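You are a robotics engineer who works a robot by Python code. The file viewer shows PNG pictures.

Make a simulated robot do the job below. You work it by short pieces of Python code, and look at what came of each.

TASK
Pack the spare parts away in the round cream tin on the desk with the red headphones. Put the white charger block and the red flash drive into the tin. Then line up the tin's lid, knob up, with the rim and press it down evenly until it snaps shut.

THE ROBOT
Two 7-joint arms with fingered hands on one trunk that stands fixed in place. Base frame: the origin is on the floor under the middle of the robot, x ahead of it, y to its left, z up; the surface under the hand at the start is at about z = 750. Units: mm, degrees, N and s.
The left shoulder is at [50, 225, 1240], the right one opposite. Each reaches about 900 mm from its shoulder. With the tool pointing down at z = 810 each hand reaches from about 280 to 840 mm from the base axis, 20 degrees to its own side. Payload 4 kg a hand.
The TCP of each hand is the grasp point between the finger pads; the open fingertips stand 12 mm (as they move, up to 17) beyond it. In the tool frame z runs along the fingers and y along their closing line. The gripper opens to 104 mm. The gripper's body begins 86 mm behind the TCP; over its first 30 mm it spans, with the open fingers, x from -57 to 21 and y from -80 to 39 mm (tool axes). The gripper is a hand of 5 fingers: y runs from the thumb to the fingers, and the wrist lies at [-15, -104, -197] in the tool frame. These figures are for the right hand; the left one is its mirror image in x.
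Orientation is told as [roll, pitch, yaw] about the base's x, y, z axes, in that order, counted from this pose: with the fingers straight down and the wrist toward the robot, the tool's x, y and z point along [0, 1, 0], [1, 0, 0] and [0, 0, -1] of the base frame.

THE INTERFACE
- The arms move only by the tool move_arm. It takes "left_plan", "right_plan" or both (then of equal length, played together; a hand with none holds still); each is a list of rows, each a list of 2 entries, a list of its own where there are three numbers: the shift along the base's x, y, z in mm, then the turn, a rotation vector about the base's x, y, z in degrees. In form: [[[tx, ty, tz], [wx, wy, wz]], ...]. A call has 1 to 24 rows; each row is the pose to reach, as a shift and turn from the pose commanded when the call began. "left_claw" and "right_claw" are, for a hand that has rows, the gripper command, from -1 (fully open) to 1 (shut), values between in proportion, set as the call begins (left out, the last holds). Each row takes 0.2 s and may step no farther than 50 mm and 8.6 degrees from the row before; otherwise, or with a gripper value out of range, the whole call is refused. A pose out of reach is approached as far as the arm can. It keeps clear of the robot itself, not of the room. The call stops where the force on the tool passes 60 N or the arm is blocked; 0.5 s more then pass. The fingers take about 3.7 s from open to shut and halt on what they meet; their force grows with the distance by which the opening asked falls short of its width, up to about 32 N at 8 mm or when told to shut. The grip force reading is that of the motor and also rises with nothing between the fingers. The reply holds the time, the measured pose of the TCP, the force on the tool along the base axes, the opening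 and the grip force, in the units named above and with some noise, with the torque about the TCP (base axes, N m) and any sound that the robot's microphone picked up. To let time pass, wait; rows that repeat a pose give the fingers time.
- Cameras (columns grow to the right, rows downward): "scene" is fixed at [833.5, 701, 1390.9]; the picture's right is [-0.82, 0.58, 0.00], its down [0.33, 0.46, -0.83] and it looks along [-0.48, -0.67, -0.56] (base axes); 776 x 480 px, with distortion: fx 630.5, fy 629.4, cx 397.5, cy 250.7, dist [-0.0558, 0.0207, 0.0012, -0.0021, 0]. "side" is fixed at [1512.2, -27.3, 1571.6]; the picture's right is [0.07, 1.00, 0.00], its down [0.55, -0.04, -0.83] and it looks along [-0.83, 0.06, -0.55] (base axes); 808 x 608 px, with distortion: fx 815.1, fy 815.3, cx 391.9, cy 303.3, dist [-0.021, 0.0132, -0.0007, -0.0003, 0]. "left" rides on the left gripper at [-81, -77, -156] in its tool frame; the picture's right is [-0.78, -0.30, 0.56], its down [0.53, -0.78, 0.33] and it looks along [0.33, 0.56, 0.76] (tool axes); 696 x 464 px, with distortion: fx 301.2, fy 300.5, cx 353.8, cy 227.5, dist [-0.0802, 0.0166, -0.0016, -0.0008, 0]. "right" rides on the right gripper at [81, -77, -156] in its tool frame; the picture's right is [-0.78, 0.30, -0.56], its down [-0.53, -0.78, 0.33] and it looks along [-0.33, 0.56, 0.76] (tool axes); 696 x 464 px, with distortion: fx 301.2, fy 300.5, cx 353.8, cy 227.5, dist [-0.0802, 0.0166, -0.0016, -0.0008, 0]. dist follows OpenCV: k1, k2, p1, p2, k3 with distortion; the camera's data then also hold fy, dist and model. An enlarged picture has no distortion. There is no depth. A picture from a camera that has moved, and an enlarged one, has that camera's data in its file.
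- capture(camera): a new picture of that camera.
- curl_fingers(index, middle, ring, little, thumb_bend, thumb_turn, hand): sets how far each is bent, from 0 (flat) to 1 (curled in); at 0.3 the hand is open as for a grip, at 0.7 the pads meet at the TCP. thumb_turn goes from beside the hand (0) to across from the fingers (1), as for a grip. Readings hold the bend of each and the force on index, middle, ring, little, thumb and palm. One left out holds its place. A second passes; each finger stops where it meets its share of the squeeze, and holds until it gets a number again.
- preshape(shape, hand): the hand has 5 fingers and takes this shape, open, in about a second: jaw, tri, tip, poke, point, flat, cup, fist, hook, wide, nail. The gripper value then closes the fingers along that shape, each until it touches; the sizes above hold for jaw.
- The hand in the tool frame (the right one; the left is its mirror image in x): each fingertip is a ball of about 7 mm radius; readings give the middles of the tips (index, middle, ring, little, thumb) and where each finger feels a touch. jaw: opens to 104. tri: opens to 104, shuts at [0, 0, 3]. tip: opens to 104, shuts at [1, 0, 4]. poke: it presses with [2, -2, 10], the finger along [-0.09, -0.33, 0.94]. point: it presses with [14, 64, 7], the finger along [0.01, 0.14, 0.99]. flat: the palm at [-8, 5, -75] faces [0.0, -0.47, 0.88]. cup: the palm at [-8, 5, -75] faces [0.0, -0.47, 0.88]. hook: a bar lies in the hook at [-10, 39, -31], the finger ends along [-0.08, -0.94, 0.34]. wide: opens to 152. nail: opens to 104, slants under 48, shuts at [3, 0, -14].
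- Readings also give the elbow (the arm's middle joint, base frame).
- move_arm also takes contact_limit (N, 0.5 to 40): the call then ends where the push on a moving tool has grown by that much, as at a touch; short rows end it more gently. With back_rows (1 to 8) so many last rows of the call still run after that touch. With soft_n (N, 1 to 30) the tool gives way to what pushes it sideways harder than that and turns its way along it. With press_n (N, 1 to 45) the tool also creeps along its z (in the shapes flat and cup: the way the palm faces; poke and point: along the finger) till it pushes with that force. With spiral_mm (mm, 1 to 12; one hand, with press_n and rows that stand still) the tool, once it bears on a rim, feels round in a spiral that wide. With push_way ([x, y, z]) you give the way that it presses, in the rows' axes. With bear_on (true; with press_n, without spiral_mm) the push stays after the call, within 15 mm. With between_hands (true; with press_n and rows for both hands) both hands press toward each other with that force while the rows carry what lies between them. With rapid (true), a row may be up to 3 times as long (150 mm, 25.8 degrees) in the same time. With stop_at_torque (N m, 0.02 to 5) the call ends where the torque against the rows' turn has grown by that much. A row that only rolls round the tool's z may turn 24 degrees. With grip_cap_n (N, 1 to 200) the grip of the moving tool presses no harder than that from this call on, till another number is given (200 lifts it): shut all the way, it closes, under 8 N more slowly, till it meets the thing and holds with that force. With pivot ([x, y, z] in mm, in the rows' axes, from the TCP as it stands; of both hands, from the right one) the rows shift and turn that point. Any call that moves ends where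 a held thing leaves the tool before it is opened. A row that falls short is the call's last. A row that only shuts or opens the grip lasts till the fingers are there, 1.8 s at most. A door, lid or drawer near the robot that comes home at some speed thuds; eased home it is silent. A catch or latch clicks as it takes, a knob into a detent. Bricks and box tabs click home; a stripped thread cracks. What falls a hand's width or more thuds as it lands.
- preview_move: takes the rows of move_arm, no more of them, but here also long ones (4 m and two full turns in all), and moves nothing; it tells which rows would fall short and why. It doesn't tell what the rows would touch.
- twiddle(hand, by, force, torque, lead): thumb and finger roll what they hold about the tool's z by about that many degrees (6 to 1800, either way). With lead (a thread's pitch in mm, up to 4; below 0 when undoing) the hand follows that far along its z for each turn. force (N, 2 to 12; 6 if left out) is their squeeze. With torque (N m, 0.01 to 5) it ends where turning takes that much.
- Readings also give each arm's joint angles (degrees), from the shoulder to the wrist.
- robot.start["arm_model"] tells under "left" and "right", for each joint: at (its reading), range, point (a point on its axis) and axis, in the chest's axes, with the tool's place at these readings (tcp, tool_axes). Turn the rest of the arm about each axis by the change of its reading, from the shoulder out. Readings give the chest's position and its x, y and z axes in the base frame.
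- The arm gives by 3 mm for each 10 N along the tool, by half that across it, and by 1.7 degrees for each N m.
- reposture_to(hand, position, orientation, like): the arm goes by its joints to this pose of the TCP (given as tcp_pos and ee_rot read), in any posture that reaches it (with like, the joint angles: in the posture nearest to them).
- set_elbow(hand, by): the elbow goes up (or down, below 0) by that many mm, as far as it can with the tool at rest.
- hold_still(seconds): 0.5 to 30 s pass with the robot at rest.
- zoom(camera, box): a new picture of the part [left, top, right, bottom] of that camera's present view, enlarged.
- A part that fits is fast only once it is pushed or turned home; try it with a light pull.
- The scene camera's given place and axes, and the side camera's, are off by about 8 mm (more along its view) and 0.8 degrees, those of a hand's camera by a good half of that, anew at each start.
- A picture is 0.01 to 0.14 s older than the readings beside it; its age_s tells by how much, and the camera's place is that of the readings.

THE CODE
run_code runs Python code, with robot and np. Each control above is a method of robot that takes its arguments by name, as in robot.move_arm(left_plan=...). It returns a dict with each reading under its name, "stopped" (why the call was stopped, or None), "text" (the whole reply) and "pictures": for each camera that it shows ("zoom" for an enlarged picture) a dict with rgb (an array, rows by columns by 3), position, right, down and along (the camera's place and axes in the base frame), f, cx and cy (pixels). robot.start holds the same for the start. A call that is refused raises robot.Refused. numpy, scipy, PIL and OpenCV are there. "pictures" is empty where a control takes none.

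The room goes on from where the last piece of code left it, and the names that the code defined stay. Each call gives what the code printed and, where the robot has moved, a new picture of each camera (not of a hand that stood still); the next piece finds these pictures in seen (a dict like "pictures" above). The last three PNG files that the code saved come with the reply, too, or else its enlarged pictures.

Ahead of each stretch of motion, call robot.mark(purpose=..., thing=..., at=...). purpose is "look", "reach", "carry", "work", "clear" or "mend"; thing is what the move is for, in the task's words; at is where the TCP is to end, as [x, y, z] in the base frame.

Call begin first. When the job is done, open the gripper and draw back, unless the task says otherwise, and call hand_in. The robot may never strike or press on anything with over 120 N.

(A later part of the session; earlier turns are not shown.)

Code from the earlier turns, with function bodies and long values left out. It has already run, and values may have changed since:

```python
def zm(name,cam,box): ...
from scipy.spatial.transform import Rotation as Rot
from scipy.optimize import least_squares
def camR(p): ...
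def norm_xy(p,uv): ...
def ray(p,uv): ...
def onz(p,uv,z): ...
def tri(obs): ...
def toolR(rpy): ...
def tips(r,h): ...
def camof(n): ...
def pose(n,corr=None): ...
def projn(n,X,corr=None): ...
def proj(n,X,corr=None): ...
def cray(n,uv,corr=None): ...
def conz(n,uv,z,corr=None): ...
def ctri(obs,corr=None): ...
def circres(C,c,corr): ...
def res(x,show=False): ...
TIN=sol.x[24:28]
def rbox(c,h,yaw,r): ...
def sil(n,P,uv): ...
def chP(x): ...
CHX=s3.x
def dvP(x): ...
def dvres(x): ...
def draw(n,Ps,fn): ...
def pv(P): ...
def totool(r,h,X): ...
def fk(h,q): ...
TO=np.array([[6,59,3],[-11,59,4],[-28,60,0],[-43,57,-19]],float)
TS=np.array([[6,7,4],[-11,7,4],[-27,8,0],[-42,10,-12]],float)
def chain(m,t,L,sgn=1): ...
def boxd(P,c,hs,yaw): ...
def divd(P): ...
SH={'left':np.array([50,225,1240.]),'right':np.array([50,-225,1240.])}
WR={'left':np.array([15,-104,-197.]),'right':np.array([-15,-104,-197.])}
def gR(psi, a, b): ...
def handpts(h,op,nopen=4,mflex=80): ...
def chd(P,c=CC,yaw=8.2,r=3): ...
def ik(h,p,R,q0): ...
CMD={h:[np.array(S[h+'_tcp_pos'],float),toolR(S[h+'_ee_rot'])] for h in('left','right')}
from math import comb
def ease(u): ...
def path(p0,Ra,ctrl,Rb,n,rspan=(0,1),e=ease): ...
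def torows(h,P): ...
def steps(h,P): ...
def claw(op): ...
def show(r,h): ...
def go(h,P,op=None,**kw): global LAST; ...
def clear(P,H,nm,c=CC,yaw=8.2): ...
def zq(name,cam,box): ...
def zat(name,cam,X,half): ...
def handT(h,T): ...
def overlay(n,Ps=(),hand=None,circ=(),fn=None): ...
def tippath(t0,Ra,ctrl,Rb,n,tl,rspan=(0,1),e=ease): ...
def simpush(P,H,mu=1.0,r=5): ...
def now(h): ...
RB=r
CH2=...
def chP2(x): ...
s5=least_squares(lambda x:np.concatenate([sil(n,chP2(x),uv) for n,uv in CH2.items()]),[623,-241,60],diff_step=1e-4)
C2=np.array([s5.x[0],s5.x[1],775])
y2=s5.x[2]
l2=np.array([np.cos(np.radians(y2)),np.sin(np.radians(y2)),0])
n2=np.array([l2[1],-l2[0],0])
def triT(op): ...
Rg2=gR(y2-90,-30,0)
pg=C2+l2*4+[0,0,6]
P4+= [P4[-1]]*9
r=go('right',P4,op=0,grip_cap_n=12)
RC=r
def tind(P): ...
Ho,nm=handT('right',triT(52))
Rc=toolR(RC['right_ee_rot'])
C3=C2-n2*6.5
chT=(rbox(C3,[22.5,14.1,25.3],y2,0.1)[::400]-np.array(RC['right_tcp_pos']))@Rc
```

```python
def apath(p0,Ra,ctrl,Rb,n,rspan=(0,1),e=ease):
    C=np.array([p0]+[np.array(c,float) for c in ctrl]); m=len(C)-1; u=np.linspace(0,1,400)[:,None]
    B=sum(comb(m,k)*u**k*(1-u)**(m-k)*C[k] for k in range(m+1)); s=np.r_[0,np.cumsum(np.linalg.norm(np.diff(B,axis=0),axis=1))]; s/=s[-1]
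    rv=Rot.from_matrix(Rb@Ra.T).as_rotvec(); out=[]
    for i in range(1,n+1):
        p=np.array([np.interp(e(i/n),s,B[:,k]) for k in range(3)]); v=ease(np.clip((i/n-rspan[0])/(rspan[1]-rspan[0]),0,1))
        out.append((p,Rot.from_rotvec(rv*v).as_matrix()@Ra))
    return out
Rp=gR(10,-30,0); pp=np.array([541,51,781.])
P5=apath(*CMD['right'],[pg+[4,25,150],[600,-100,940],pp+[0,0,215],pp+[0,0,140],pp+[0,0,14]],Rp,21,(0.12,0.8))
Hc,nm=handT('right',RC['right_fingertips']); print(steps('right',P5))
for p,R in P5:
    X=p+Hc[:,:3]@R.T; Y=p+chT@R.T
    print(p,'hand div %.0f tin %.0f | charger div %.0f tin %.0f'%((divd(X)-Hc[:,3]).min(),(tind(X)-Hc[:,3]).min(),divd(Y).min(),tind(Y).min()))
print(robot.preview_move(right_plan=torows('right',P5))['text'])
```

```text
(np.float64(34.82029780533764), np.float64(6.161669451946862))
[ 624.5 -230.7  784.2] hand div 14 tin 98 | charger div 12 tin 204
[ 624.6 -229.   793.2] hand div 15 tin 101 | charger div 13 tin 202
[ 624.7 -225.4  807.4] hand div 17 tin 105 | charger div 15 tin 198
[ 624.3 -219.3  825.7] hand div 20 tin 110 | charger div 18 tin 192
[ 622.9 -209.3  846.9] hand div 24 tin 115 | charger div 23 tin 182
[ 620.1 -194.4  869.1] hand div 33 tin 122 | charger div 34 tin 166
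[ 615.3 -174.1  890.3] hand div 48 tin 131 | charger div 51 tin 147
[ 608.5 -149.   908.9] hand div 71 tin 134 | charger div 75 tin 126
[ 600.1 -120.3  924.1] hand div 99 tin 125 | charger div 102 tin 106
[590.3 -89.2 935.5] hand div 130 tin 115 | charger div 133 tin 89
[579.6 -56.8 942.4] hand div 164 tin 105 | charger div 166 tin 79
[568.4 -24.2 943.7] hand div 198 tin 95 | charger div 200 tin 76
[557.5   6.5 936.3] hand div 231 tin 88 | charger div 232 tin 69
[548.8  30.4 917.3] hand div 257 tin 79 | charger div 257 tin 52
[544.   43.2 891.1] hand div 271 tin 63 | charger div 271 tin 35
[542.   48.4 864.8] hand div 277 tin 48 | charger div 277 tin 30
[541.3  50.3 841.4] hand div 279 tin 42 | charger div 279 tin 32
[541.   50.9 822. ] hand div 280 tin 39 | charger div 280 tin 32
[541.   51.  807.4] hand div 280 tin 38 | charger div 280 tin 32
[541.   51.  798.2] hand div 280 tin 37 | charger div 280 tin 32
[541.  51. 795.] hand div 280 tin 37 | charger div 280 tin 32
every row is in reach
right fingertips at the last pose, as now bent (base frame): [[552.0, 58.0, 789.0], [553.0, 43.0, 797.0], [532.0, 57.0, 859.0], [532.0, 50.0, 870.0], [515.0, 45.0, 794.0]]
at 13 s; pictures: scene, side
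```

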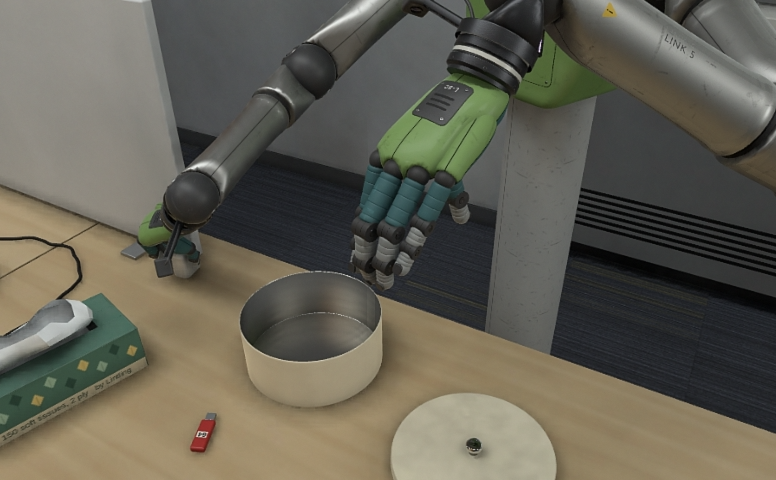

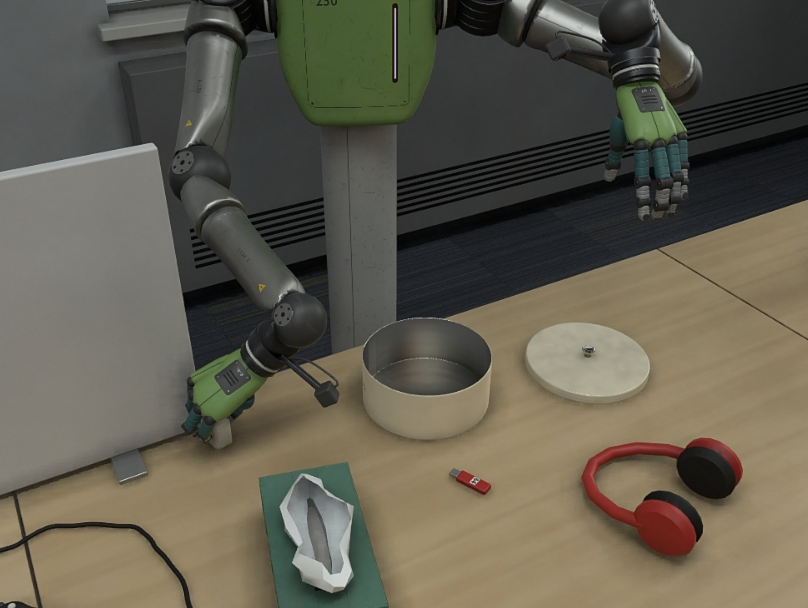

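```python
robot.mark(purpose='carry',thing='white charger block',at=[541,51,783])
r=go('right',P5)
if not r['stopped'] and r['right_finger forces'][4]>3:
    r=go('right',path(*CMD['right'],[pp+[0,0,-1]],Rp,6,e=lambda u:np.sin(u*np.pi/2)*.6+.4*u),contact_limit=2.5)
RD=r
zat('e_side','side',[540,70,820],110);zat('e_right','right',[540,50,780],150)
```

```text
stopped: stopped in row 11 (right hand): the held thing left the tool; the commanded pose is now the measured one  aim [541.  51. 795.]
clock: 15.5
right_tcp_pos: [583.3, -71.8, 940.6]
right_ee_rot: [-29.9, 0.0, -14.0]
right_contact_force: [0.2, 0.4, 0.3]
right_torque: [-0.01, 0.01, 0.03]
right_opening: 0.2
right_gripper_force: 0.0
right_shape: tri
right_bend: [0.7, 0.71, 0.95, 0.96, 0.67, 1.0]
right_finger forces: [0.0, 0.1, 0.1, 0.0, 0.1, 0.1]
right_fingertips: [[9.3, 5.2, 4.0], [-9.5, 4.1, 3.8], [-25.1, -7.4, -56.1], [-36.5, -6.8, -62.1], [-0.5, -11.8, 2.8]]
right_joint angles: [61.2, 8.5, -71.0, 82.7, 13.8, -113.8, 57.1]
right_elbow: [359.3, -258.3, 1075.0]
right joints allow a turn about the tool's z of: [70.0, -150.0]
heard: thud
stopped in row 11 (right hand): the held thing left the tool; the commanded pose is now the measured one
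at 15 s; pictures: scene, right, side, e_side.png, e_right.png
```

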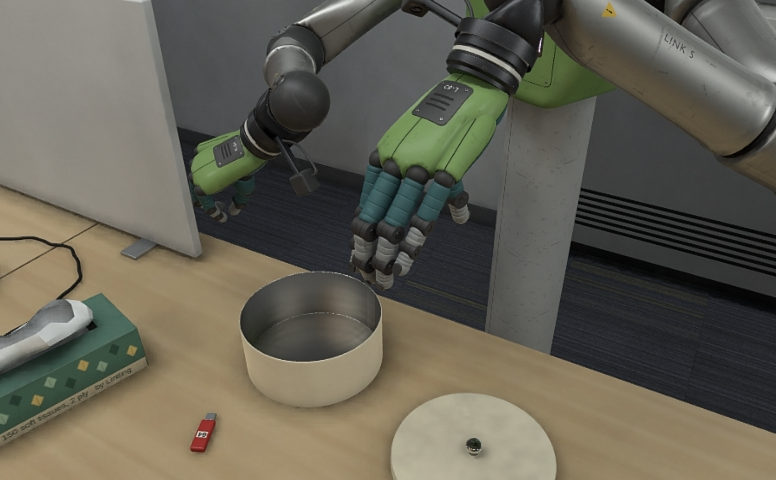

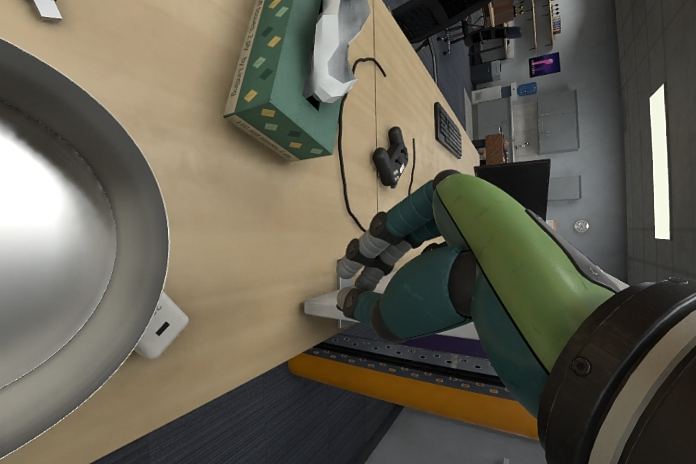

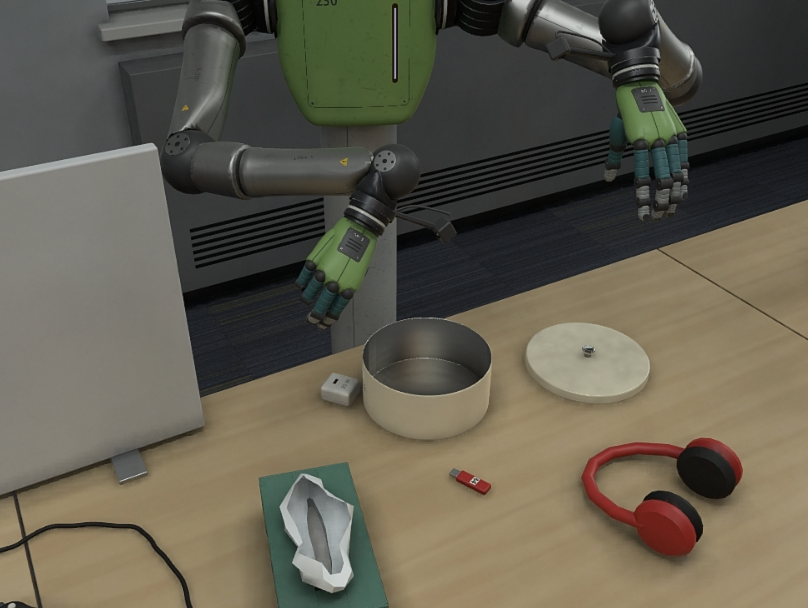

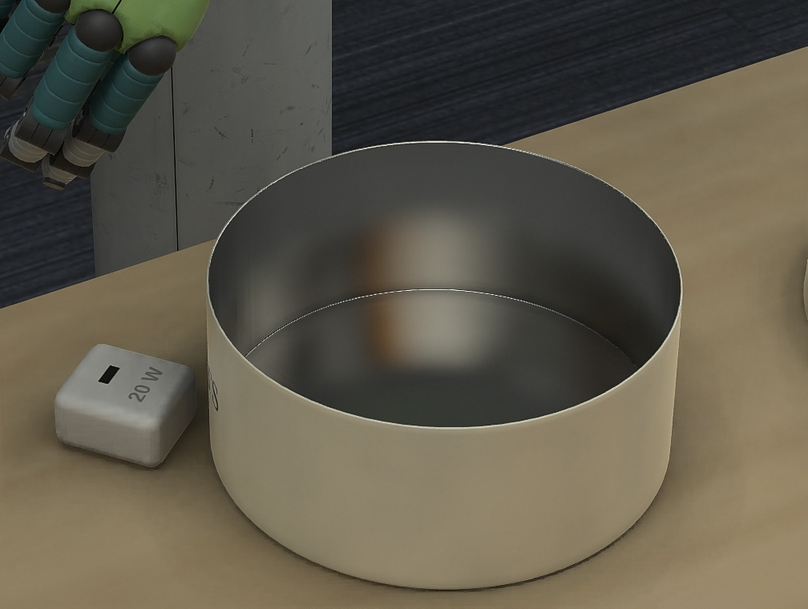

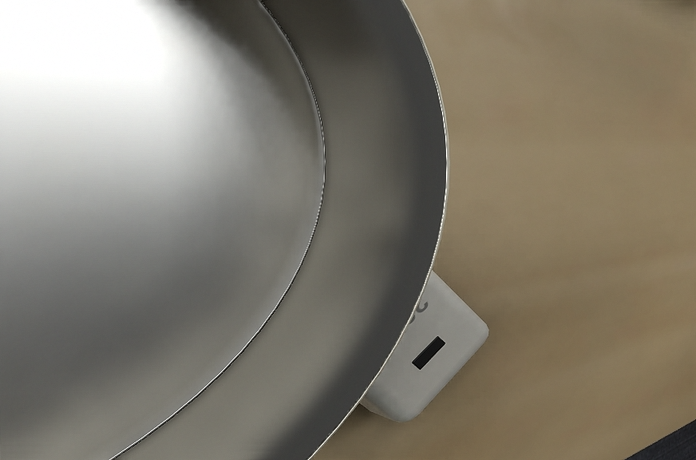

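```python
overlay('e_side',circ=[TIN])
zat('f_side','side',[535,-42,765],45);zat('f_right','right',[530,-45,770],70)
print(RC['text'])
```

```text
clock: 12.9
left_tcp_pos: [559.0, 346.5, 1103.7]
left_ee_rot: [0.0, 0.0, 8.0]
left_contact_force: [-0.1, 0.7, 0.7]
left_mean force: [0.11, -0.24, 0.0]
left_torque: [-0.02, 0.0, -0.01]
left_opening: 103.7
left_gripper_force: 0.1
left_shape: jaw
left_bend: [0.3, 0.3, 0.3, 0.3, 0.3, 0.97]
left_finger forces: [0.0, 0.0, 0.0, 0.0, 0.0, 0.0]
left_fingertips: [[-6.7, 59.1, 2.7], [10.1, 59.5, 4.5], [27.8, 60.1, -1.0], [43.8, 57.3, -18.5], [0.1, -59.3, 2.4]]
left_joint angles: [55.7, 58.5, -34.7, 109.5, 54.1, -91.9, 40.8]
left_elbow: [220.2, 517.9, 1141.1]
right_tcp_pos: [622.8, -232.3, 782.1]
right_ee_rot: [-29.9, 0.0, -49.0]
right_contact_force: [-0.1, -0.4, 0.1]
right_mean force: [-0.04, -0.18, 0.35]
right_torque: [-0.02, -0.02, 0.0]
right_opening: 19.1
right_gripper_force: 11.7
right_shape: tri
right_bend: [0.65, 0.66, 0.97, 0.98, 0.57, 1.0]
right_finger forces: [5.8, 5.8, 0.0, 0.0, 11.7, 0.1]
right_fingertips: [[8.1, 12.8, 4.2], [-9.1, 11.6, 4.6], [-26.0, -6.4, -57.6], [-35.1, -7.8, -64.2], [0.3, -24.7, 2.6]]
right_touch: [[8.6, 8.6, 3.7], [-9.6, 6.4, 3.6], -, -, [-1.0, -19.8, 2.7]]
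right_joint angles: [54.7, 7.6, -64.5, 43.5, 10.5, -98.1, 72.8]
right_elbow: [339.5, -252.5, 1044.2]
right joints allow a turn about the tool's z of: [20.0, -110.0]
chest position: [-0.3, 0.4, 1239.3]
chest axes: [[1.0, 0.0, 0.0], [0.0, 1.0, 0.0], [0.0, 0.0, 1.0]]
at 15 s; pictures: o_e_side.png, f_side.png, f_right.png
```

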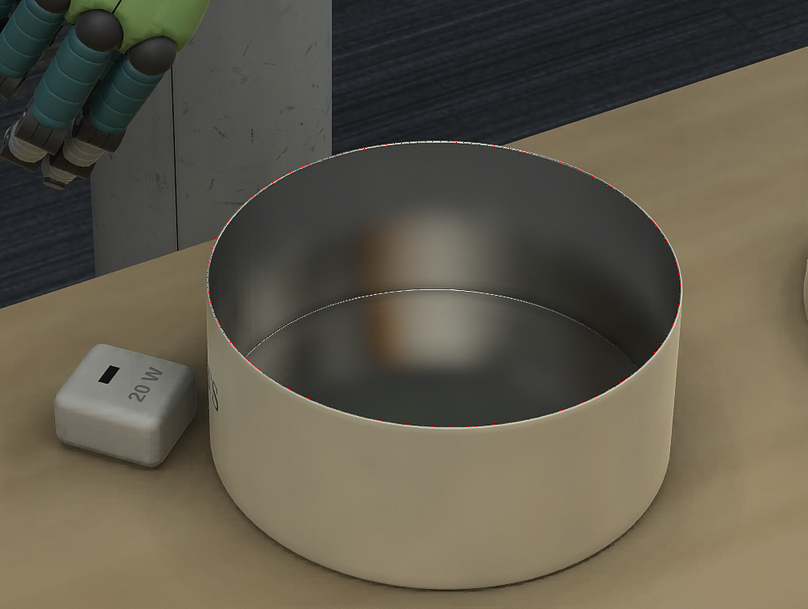

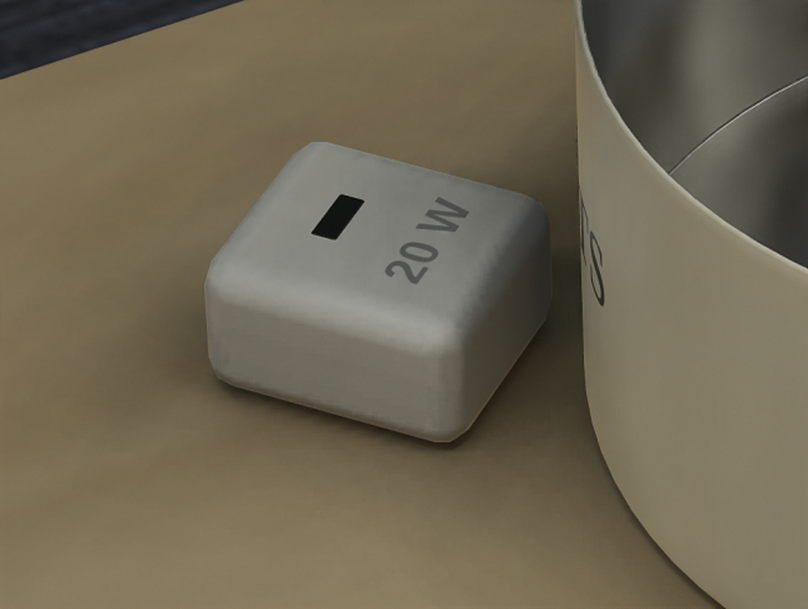

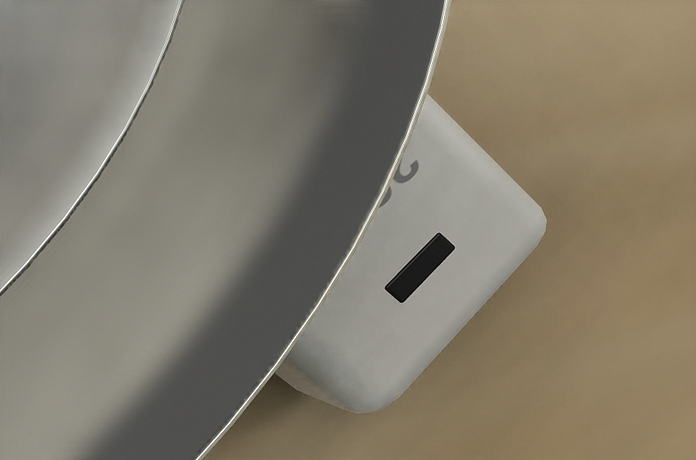

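```python
CH3={'f_side':[(315,141),(420,168),(530,195),(551,225),(551,300),(500,383),(465,432),(440,442),(330,414),(225,384),(208,350),(205,285),(215,255),(260,197)],
'f_right':[(432,98),(490,156),(543,212),(543,238),(470,318),(395,400),(360,413),(300,393)]}
def chP3(x): return rbox([x[0],x[1],x[3]+x[6]/2],[x[4]/2,x[5]/2,x[6]/2],x[2],6.5)
s6=least_squares(lambda x:np.concatenate([sil(n,chP3(x),uv) for n,uv in CH3.items()]),[535,-42,-25,750,50,45,28],diff_step=1e-4); print(s6.x,s6.fun)
C4=np.array([s6.x[0],s6.x[1],764]); y4=s6.x[2]; print('gap to tin',tind(chP3(s6.x)).min())
def jawT(op): s=op/104; return np.vstack([TS+(TO-TS)*s,[0,-8-52*s,3]])
for nmS,F in(('tri',triT),('jaw',jawT)):
  for psi,wd in((y4,s6.x[4]),(y4+90,s6.x[5])):
    for a in(0,10,20):
      for xo in(0,-6):
        R=gR(psi,a,0); p=C4-R@[xo,0,4]; p[2]+=0
        out=[]
        for op in(wd+20,wd):
            Hh,nm=handT('right',F(op)); X=p+Hh[:,:3]@R.T; d=tind(X)-Hh[:,3]; out+=['%.0f %s'%(d.min(),nm[d.argmin()])]
        print(nmS,round(psi),a,xo,out,'table %.0f'%((X[:,2]-Hh[:,3]).min()-750),ik('right',p,R,RD['right_joint angles'])[0])
```

```text
[528.1 -47.1 -26.2 749.1  44.1  50.3  28.5] [ 0.2 -0.2  0.2  0.2 -0.1 -0.1 -0.1 -0.1  0.1  0.2  0.1 -0.1  0.  -0.  -0.1 -0.1 -0.1  0.3 -0.2 -0.1 -0.1  0. ]
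gap to tin 6.779351224383049
tri -26 0 0 ['7 tP0.7', '7 tP0.7'] table 6 [ 37.7  15.7 -68.   89.2   3.4 -90.3  88.5]
tri -26 0 -6 ['1 tP0.7', '1 tP0.7'] table 6 [ 38.1  14.8 -68.1  88.1   3.3 -90.2  88.5]
tri -26 10 0 ['18 tP1.0', '18 tP1.0'] table 6 [ 33.5  20.2 -65.1  94.3   1.5 -81.7  92.8]
tri -26 10 -6 ['12 tP1.0', '12 tP1.0'] table 7 [ 33.9  19.3 -65.2  93.5   1.5 -81.9  92.8]
tri -26 20 0 ['19 tD1.0', '20 tD1.0'] table 4 [ 28.7  23.9 -61.8  97.6  -1.  -71.8  97.3]
tri -26 20 -6 ['14 tD1.0', '15 tD1.0'] table 6 [ 29.1  23.1 -61.9  97.1  -0.9 -72.2  97.1]
tri 64 0 0 ['-11 iP0.3', '-12 iP0.3'] table 6 [ 37.9  27.4 -58.2  84.9  59.5 -52.5 -23.5]
tri 64 0 -6 ['-12 mP0.3', '-11 mP0.3'] table 6 [ 38.1  28.  -59.4  86.   59.1 -52.  -22. ]
tri 64 10 0 ['-11 iP0.7', '-11 iP0.7'] table 6 [ 33.4  20.7 -43.8  77.2  64.5 -64.  -33.2]
tri 64 10 -6 ['-10 mP0.7', '-11 mP0.7'] table 7 [ 33.2  21.2 -44.6  78.6  64.3 -63.7 -32. ]
tri 64 20 0 ['-11 mP1.0', '-11 iP1.0'] table 4 [ 33.3  14.8 -34.3  67.9  67.4 -73.4 -38.6]
tri 64 20 -6 ['-11 iP0.7', '-10 mM1.0'] table 6 [ 32.8  15.3 -34.8  69.6  67.4 -73.3 -37.4]
jaw -26 0 0 ['7 tP0.7', '7 tP0.7'] table 7 [ 37.7  15.7 -68.   89.2   3.4 -90.3  88.5]
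jaw -26 0 -6 ['1 tP0.7', '1 tP0.7'] table 7 [ 38.1  14.8 -68.1  88.1   3.3 -90.2  88.5]
jaw -26 10 0 ['18 tP1.0', '18 tP1.0'] table 5 [ 33.5  20.2 -65.1  94.3   1.5 -81.7  92.8]
jaw -26 10 -6 ['12 tP1.0', '12 tP1.0'] table 6 [ 33.9  19.3 -65.2  93.5   1.5 -81.9  92.8]
jaw -26 20 0 ['19 tD1.0', '21 tD1.0'] table 1 [ 28.7  23.9 -61.8  97.6  -1.  -71.8  97.3]
jaw -26 20 -6 ['14 tD1.0', '15 tD1.0'] table 3 [ 29.1  23.1 -61.9  97.1  -0.9 -72.2  97.1]
jaw 64 0 0 ['-11 iP0.3', '-12 iP0.3'] table 7 [ 37.9  27.4 -58.2  84.9  59.5 -52.5 -23.5]
jaw 64 0 -6 ['-12 mP0.3', '-11 mP0.3'] table 7 [ 38.1  28.  -59.4  86.   59.1 -52.  -22. ]
jaw 64 10 0 ['-10 iP0.7', '-11 iP0.7'] table 5 [ 33.4  20.7 -43.8  77.2  64.5 -64.  -33.2]
jaw 64 10 -6 ['-11 mP0.7', '-11 mP0.7'] table 6 [ 33.2  21.2 -44.6  78.6  64.3 -63.7 -32. ]
jaw 64 20 0 ['-11 mP1.0', '-11 iP1.0'] table 1 [ 33.3  14.8 -34.3  67.9  67.4 -73.4 -38.6]
jaw 64 20 -6 ['-11 iP0.7', '-10 mP1.0'] table 3 [ 32.8  15.3 -34.8  69.6  67.4 -73.3 -37.4]
at 15 s; pictures: none, as the robot has not moved
```

```python
Rg3=gR(y4,9,0); pg3=np.array([C4[0],C4[1],761.])-Rg3@[0.5,0,4]+[0.8,0,0]
P6=apath(*CMD['right'],[[550,-68,900],pg3+[0,-4,85],pg3+[0,0,50],pg3],Rg3,16,(0,0.7))
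Hh,nm=handT('right',triT(66)); print(steps('right',P6))
print([round((tind(p+Hh[:,:3]@R.T)-Hh[:,3]).min()) for p,R in P6],[round(p[2]) for p,R in P6])
t=robot.preview_move(right_plan=torows('right',P6))['text']; print(t)
assert t.startswith('every row')
robot.mark(purpose='mend',thing='white charger block',at=pg3.round(0).tolist())
r=go('right',P6,op=66); RE=r
l4=np.array([np.cos(np.radians(y4)),np.sin(np.radians(y4)),0]); m4=np.array([-l4[1],l4[0],0])
print((tips(r,'right')-C4)@np.array([l4,m4,[0,0,1]]).T)
zat('g_side','side',[530,-45,785],70);zat('g_right','right',[530,-45,770],130)
```

```text
(np.float64(17.75536050782653), np.float64(5.434565855209217))
[105, 100, 93, 82, 70, 57, 44, 32, 24, 20, 19, 18, 17, 17, 17, 17] [939, 934, 927, 917, 905, 890, 875, 859, 842, 825, 809, 795, 782, 773, 767, 765]
every row is in reach
right fingertips at the last pose, as now bent (base frame): [[537.0, -41.0, 762.0], [528.0, -56.0, 759.0], [508.0, -75.0, 816.0], [501.0, -85.0, 820.0], [518.0, -42.0, 762.0]]
stopped: None  aim [528.4 -48.1 764.9]
clock: 19.1
right_tcp_pos: [529.7, -47.9, 766.0]
right_ee_rot: [8.9, 0.0, -26.0]
right_contact_force: [-0.5, 0.4, 0.1]
right_torque: [0.0, 0.02, -0.01]
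right_opening: 65.6
right_gripper_force: 0.1
right_shape: tri
right_bend: [0.45, 0.45, 0.95, 0.96, 0.45, 0.99]
right_finger forces: [0.0, 0.0, 0.1, 0.0, 0.0, 0.1]
right_fingertips: [[8.9, 40.1, 4.8], [-8.5, 39.9, 3.8], [-24.3, -7.5, -55.2], [-36.5, -6.8, -62.1], [-0.5, -41.3, 3.0]]
right_joint angles: [33.3, 19.3, -64.6, 93.2, 1.2, -82.2, 91.5]
right_elbow: [243.8, -323.1, 963.6]
right joints allow a turn about the tool's z of: [80.0, -80.0]
[[ 41.8   9.7  -1.4]
 [ 41.7  -7.7  -3.1]
 [ -5.6 -32.6  52.8]
 [ -4.9 -45.7  57.7]
 [-39.6  -0.2  -1. ]]
at 19 s; pictures: scene, right, side, g_side.png, g_right.png
```

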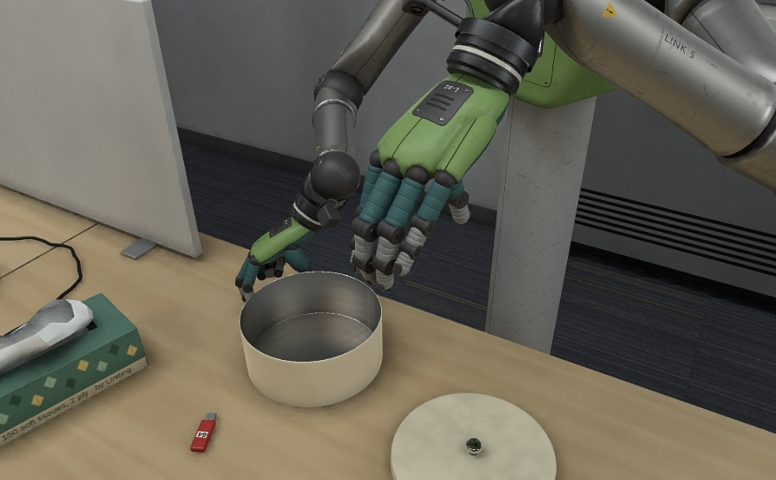

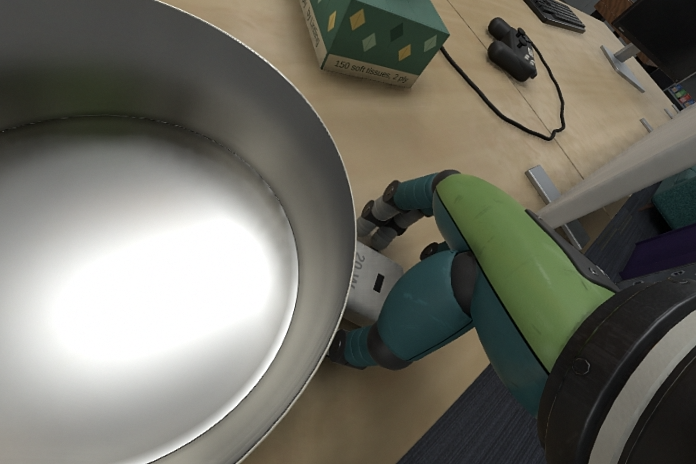

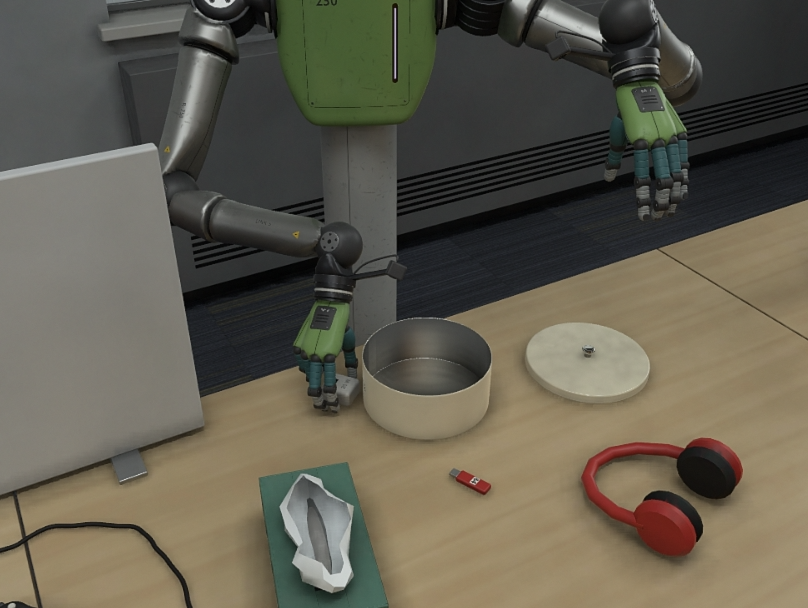

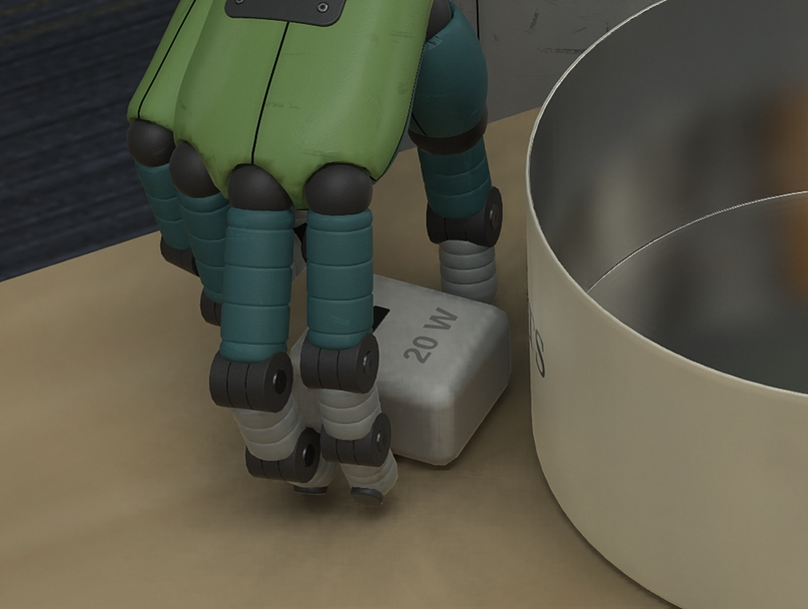

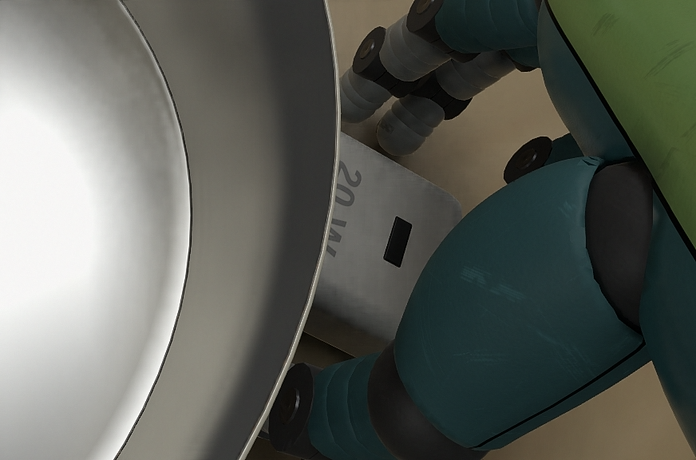

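```python
p=CMD['right'][0]+[-1,0,-1.5]
r=go('right',[(p,Rg3)]*7,op=0,grip_cap_n=20); RF=r
zq('h0_right','right',[300,200,460,380])
if r['right_finger forces'][4]>8:
    robot.mark(purpose='carry',thing='white charger block',at=[535,45,766])
    r=go('right',path(*CMD['right'],[p+[0,-2,22]],Rg3,4)); RG=r
    zq('h1_right','right',[300,200,460,380])
zat('h_side','side',[530,-45,785],70)
```

```text
stopped: None  aim [527.4 -48.1 763.4]
clock: 21.0
right_tcp_pos: [528.2, -47.2, 762.7]
right_ee_rot: [8.8, -0.1, -26.1]
right_contact_force: [-0.4, 0.0, -0.2]
right_mean force: [0.21, -0.06, 1.17]
right_torque: [-0.01, -0.04, -0.01]
right_opening: 37.5
right_gripper_force: 19.9
right_shape: tri
right_bend: [0.56, 0.56, 0.97, 0.98, 0.55, 1.0]
right_finger forces: [9.8, 8.4, 0.0, 0.1, 18.0, 0.1]
right_fingertips: [[9.4, 24.3, 4.0], [-7.5, 24.8, 3.6], [-24.9, -6.7, -58.2], [-35.8, -9.3, -64.1], [0.5, -27.3, 3.3]]
right_touch: [[9.2, 20.6, 4.2], [-9.4, 21.1, 4.1], -, -, [-0.1, -23.9, 3.1]]
right_joint angles: [33.1, 19.4, -64.8, 93.3, 0.9, -82.1, 91.7]
right_elbow: [239.6, -323.2, 961.7]
right joints allow a turn about the tool's z of: [80.0, -80.0]
stopped: None  aim [527.4 -50.1 785.4]
clock: 22.1
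right_tcp_pos: [528.0, -50.2, 786.4]
right_ee_rot: [8.9, 0.0, -26.1]
right_contact_force: [-0.1, 0.2, -1.4]
right_torque: [0.02, 0.0, 0.01]
right_opening: 35.3
right_gripper_force: 20.1
right_shape: tri
right_bend: [0.57, 0.56, 1.0, 1.0, 0.55, 1.0]
right_finger forces: [10.3, 8.9, 0.0, 0.1, 19.3, 0.0]
right_fingertips: [[7.9, 23.7, 4.1], [-9.2, 24.7, 4.2], [-25.0, -4.9, -65.0], [-36.6, -6.7, -70.1], [0.7, -28.4, 3.1]]
right_touch: [[7.9, 19.9, 3.2], [-9.5, 19.5, 4.4], -, -, [0.5, -24.1, 2.8]]
right_joint angles: [33.8, 20.0, -63.5, 96.4, 2.1, -85.1, 90.4]
right_elbow: [243.9, -327.4, 964.6]
right joints allow a turn about the tool's z of: [60.0, -80.0]
at 22 s; pictures: scene, right, side, h0_right.png, h1_right.png, h_side.png
```

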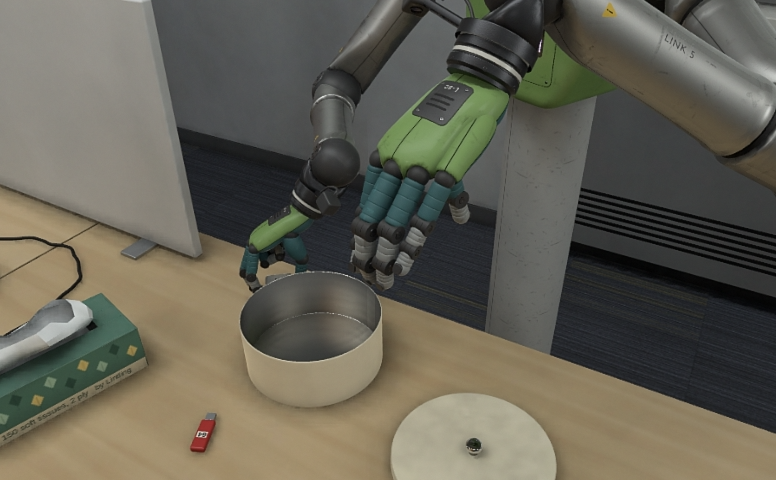

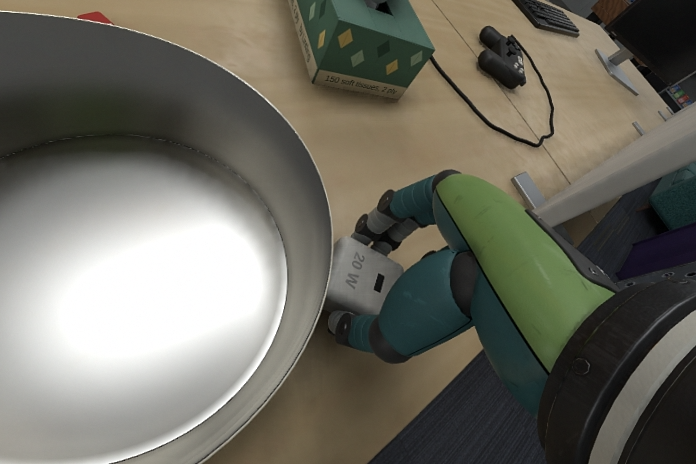

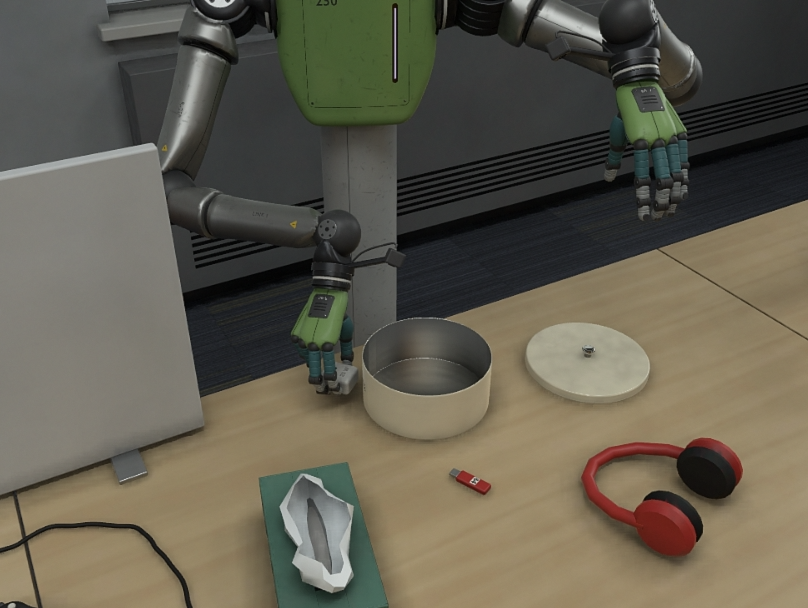

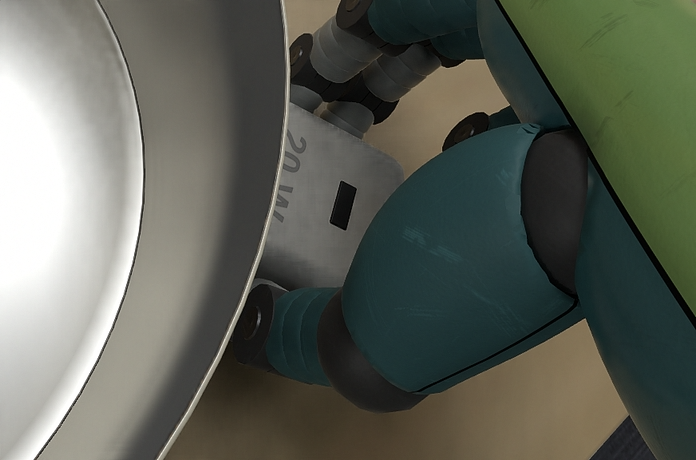

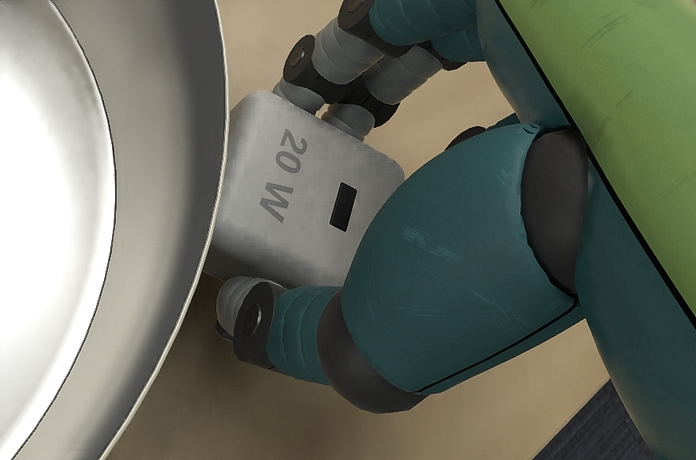

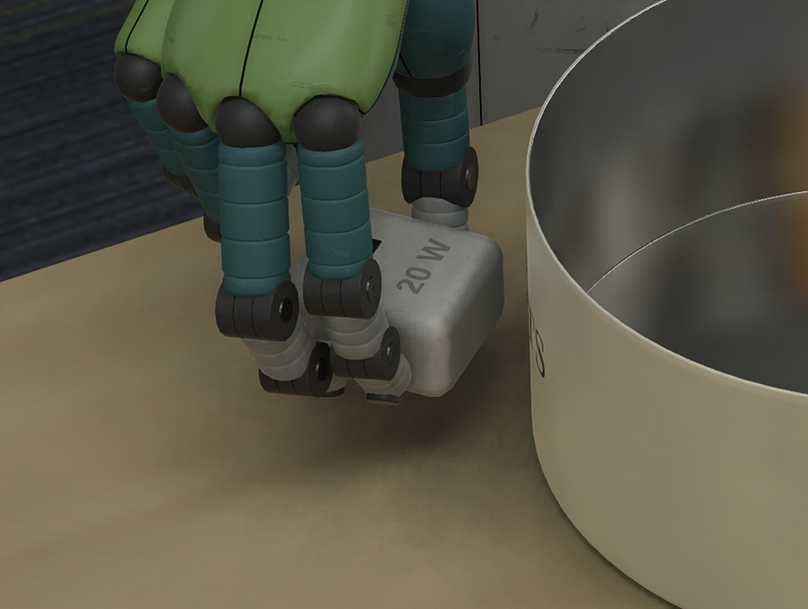

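```python
Rp=gR(-20,9,0); pp=np.array([552,121,763.4]); p0=CMD['right'][0]
P7=apath(*CMD['right'],[p0+[0,-6,75],p0+[0,-4,118],[540,40,895],pp+[0,0,140],pp+[0,0,90],pp+[0,0,13]],Rp,18,(0.2,0.8))
Hc,nm=handT('right',triT(66)); chT=(rbox(C4,[22,25.2,14.2],y4,0.1)[::400]-np.array(RF['right_tcp_pos']))@toolR(RF['right_ee_rot'])
cl_=np.array([[(tind(p+Hc[:,:3]@R.T)-Hc[:,3]).min(),tind(p+np.vstack([chT*u+chT[j]*(1-u) for j in range(8) for u in(0,.25,.5)])@R.T).min()] for p,R in P7]); print(cl_.T,steps('right',P7))
t=robot.preview_move(right_plan=torows('right',P7))['text']; print(t)
assert t.startswith('every row') and cl_[:,0].min()>10 and cl_[:,1].min()>5.5
robot.mark(purpose='carry',thing='white charger block',at=[552,121,765])
r=go('right',P7)
if not r['stopped'] and r['right_finger forces'][4]>3:
    r=go('right',path(*CMD['right'],[pp+[0,0,-1.5]],Rp,6,e=lambda u:np.sin(u*np.pi/2)*.6+.4*u),contact_limit=2.5)
RH=r
zat('i_side','side',[540,90,820],110);zq('i_right','right',[260,170,480,400])
```

```text
[[19.6 20.6 21.1 21.2 19.6 23.  32.7 39.8 44.4 51.8 51.2 41.2 29.5 24.2 22.1 22.  22.  22. ]
 [ 8.4  9.   9.6  9.   5.  18.2 31.9 38.8 43.3 55.1 61.  43.3 34.  30.8 29.7 29.5 29.5 29.5]] (np.float64(27.026217583422635), np.float64(0.852101545149216))
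every row is in reach
right fingertips at the last pose, as now bent (base frame): [[578.0, 121.0, 773.0], [573.0, 105.0, 771.0], [536.0, 90.0, 836.0], [530.0, 79.0, 840.0], [525.0, 132.0, 773.0]]
Traceback (most recent call last):
  File "code33", line 7, in <module>
    assert t.startswith('every row') and cl_[:,0].min()>10 and cl_[:,1].min()>5.5
           ^^^^^^^^^^^^^^^^^^^^^^^^^^^^^^^^^^^^^^^^^^^^^^^^^^^^^^^^^^^^^^^^^^^^^^
AssertionError
at 22 s; pictures: scene, side
```

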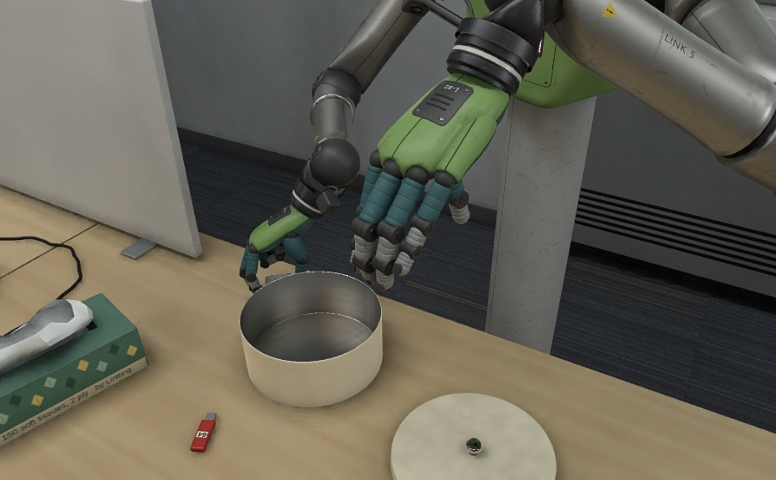

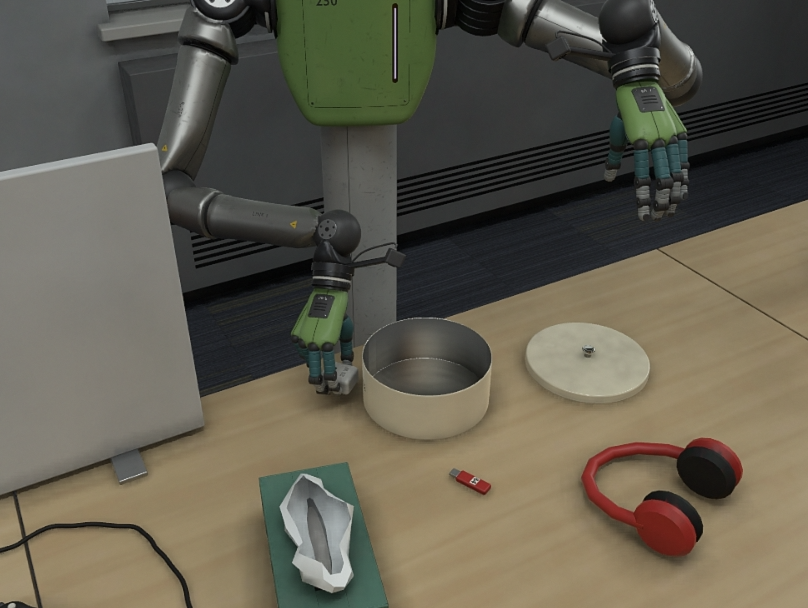

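```python
P7=apath(*CMD['right'],[p0+[0,-14,75],p0+[0,-22,125],[540,40,895],pp+[0,0,130],pp+[0,0,90],pp+[0,0,13]],Rp,18,(0.2,0.8))
cl_=np.array([[(tind(p+Hc[:,:3]@R.T)-Hc[:,3]).min(),tind(p+np.vstack([chT*u+chT[j]*(1-u) for j in range(8) for u in(0,.25,.5)])@R.T).min()] for p,R in P7]); print(cl_.T,steps('right',P7))
assert cl_[:,0].min()>10 and cl_[:,1].min()>8
robot.mark(purpose='carry',thing='white charger block',at=[552,121,765])
r=go('right',P7)
if not r['stopped'] and r['right_finger forces'][4]>3:
    r=go('right',path(*CMD['right'],[pp+[0,0,-1.5]],Rp,6,e=lambda u:np.sin(u*np.pi/2)*.6+.4*u),contact_limit=2.5)
RH=r
zat('i_side','side',[540,90,820],110);zq('i_right','right',[260,170,480,400])
```

```text
[[19.9 21.7 23.6 25.6 26.1 28.8 34.4 41.4 42.1 48.3 49.3 41.5 30.2 24.3 22.1 22.  22.  22. ]
 [ 8.7 10.2 12.2 13.7 11.8 20.2 33.6 39.3 40.9 50.4 62.6 45.5 34.8 31.  29.8 29.5 29.5 29.5]] (np.float64(27.524301852434462), np.float64(0.852101545149216))
stopped: None  aim [552.  121.  776.4]
clock: 26.2
right_tcp_pos: [551.8, 121.2, 775.2]
right_ee_rot: [9.2, 0.0, -20.0]
right_contact_force: [0.9, 0.8, -0.6]
right_torque: [-0.02, 0.0, 0.01]
right_opening: 35.3
right_gripper_force: 20.0
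right_shape: tri
right_bend: [0.57, 0.56, 1.0, 1.0, 0.55, 1.0]
right_finger forces: [10.2, 9.0, 0.0, 0.0, 19.2, 0.1]
right_fingertips: [[7.9, 23.7, 4.1], [-9.2, 24.7, 4.2], [-25.0, -4.9, -65.0], [-36.7, -6.3, -70.9], [0.7, -28.4, 3.1]]
right_touch: [[8.9, 20.1, 3.7], [-9.2, 20.1, 3.4], -, -, [-0.6, -23.9, 2.5]]
right_joint angles: [53.0, -2.2, -87.2, 69.2, 15.2, -77.8, 103.8]
right_elbow: [327.9, -193.0, 1029.7]
right joints allow a turn about the tool's z of: [40.0, -80.0]
stopped: stopped in row 5 (right hand): the force on the tool changed by as much as was asked; the commanded pose now lies on the row's line, as far along as the tool got  aim [552.  121.  761.9]
clock: 27.7
right_tcp_pos: [552.2, 121.1, 767.2]
right_ee_rot: [9.2, -0.1, -20.0]
right_contact_force: [0.1, 0.3, 0.1]
right_torque: [0.0, -0.03, -0.02]
right_opening: 35.3
right_gripper_force: 19.6
right_shape: tri
right_bend: [0.57, 0.57, 1.0, 1.0, 0.55, 1.0]
right_finger forces: [10.2, 10.2, 0.1, 0.0, 19.4, 0.0]
right_fingertips: [[7.9, 23.7, 4.1], [-9.2, 24.7, 4.2], [-25.0, -4.9, -65.0], [-36.7, -6.3, -70.9], [0.7, -28.4, 3.1]]
right_touch: [[8.1, 20.2, 3.8], [-8.5, 19.5, 4.7], -, -, [0.3, -23.5, 4.1]]
right_joint angles: [52.3, -2.6, -87.2, 67.9, 14.4, -76.7, 103.9]
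right_elbow: [327.1, -187.3, 1027.3]
right joints allow a turn about the tool's z of: [40.0, -80.0]
stopped in row 5 (right hand): the force on the tool changed by as much as was asked; the commanded pose now lies on the row's line, as far along as the tool got
at 28 s; pictures: scene, right, side, i_side.png, i_right.png
```

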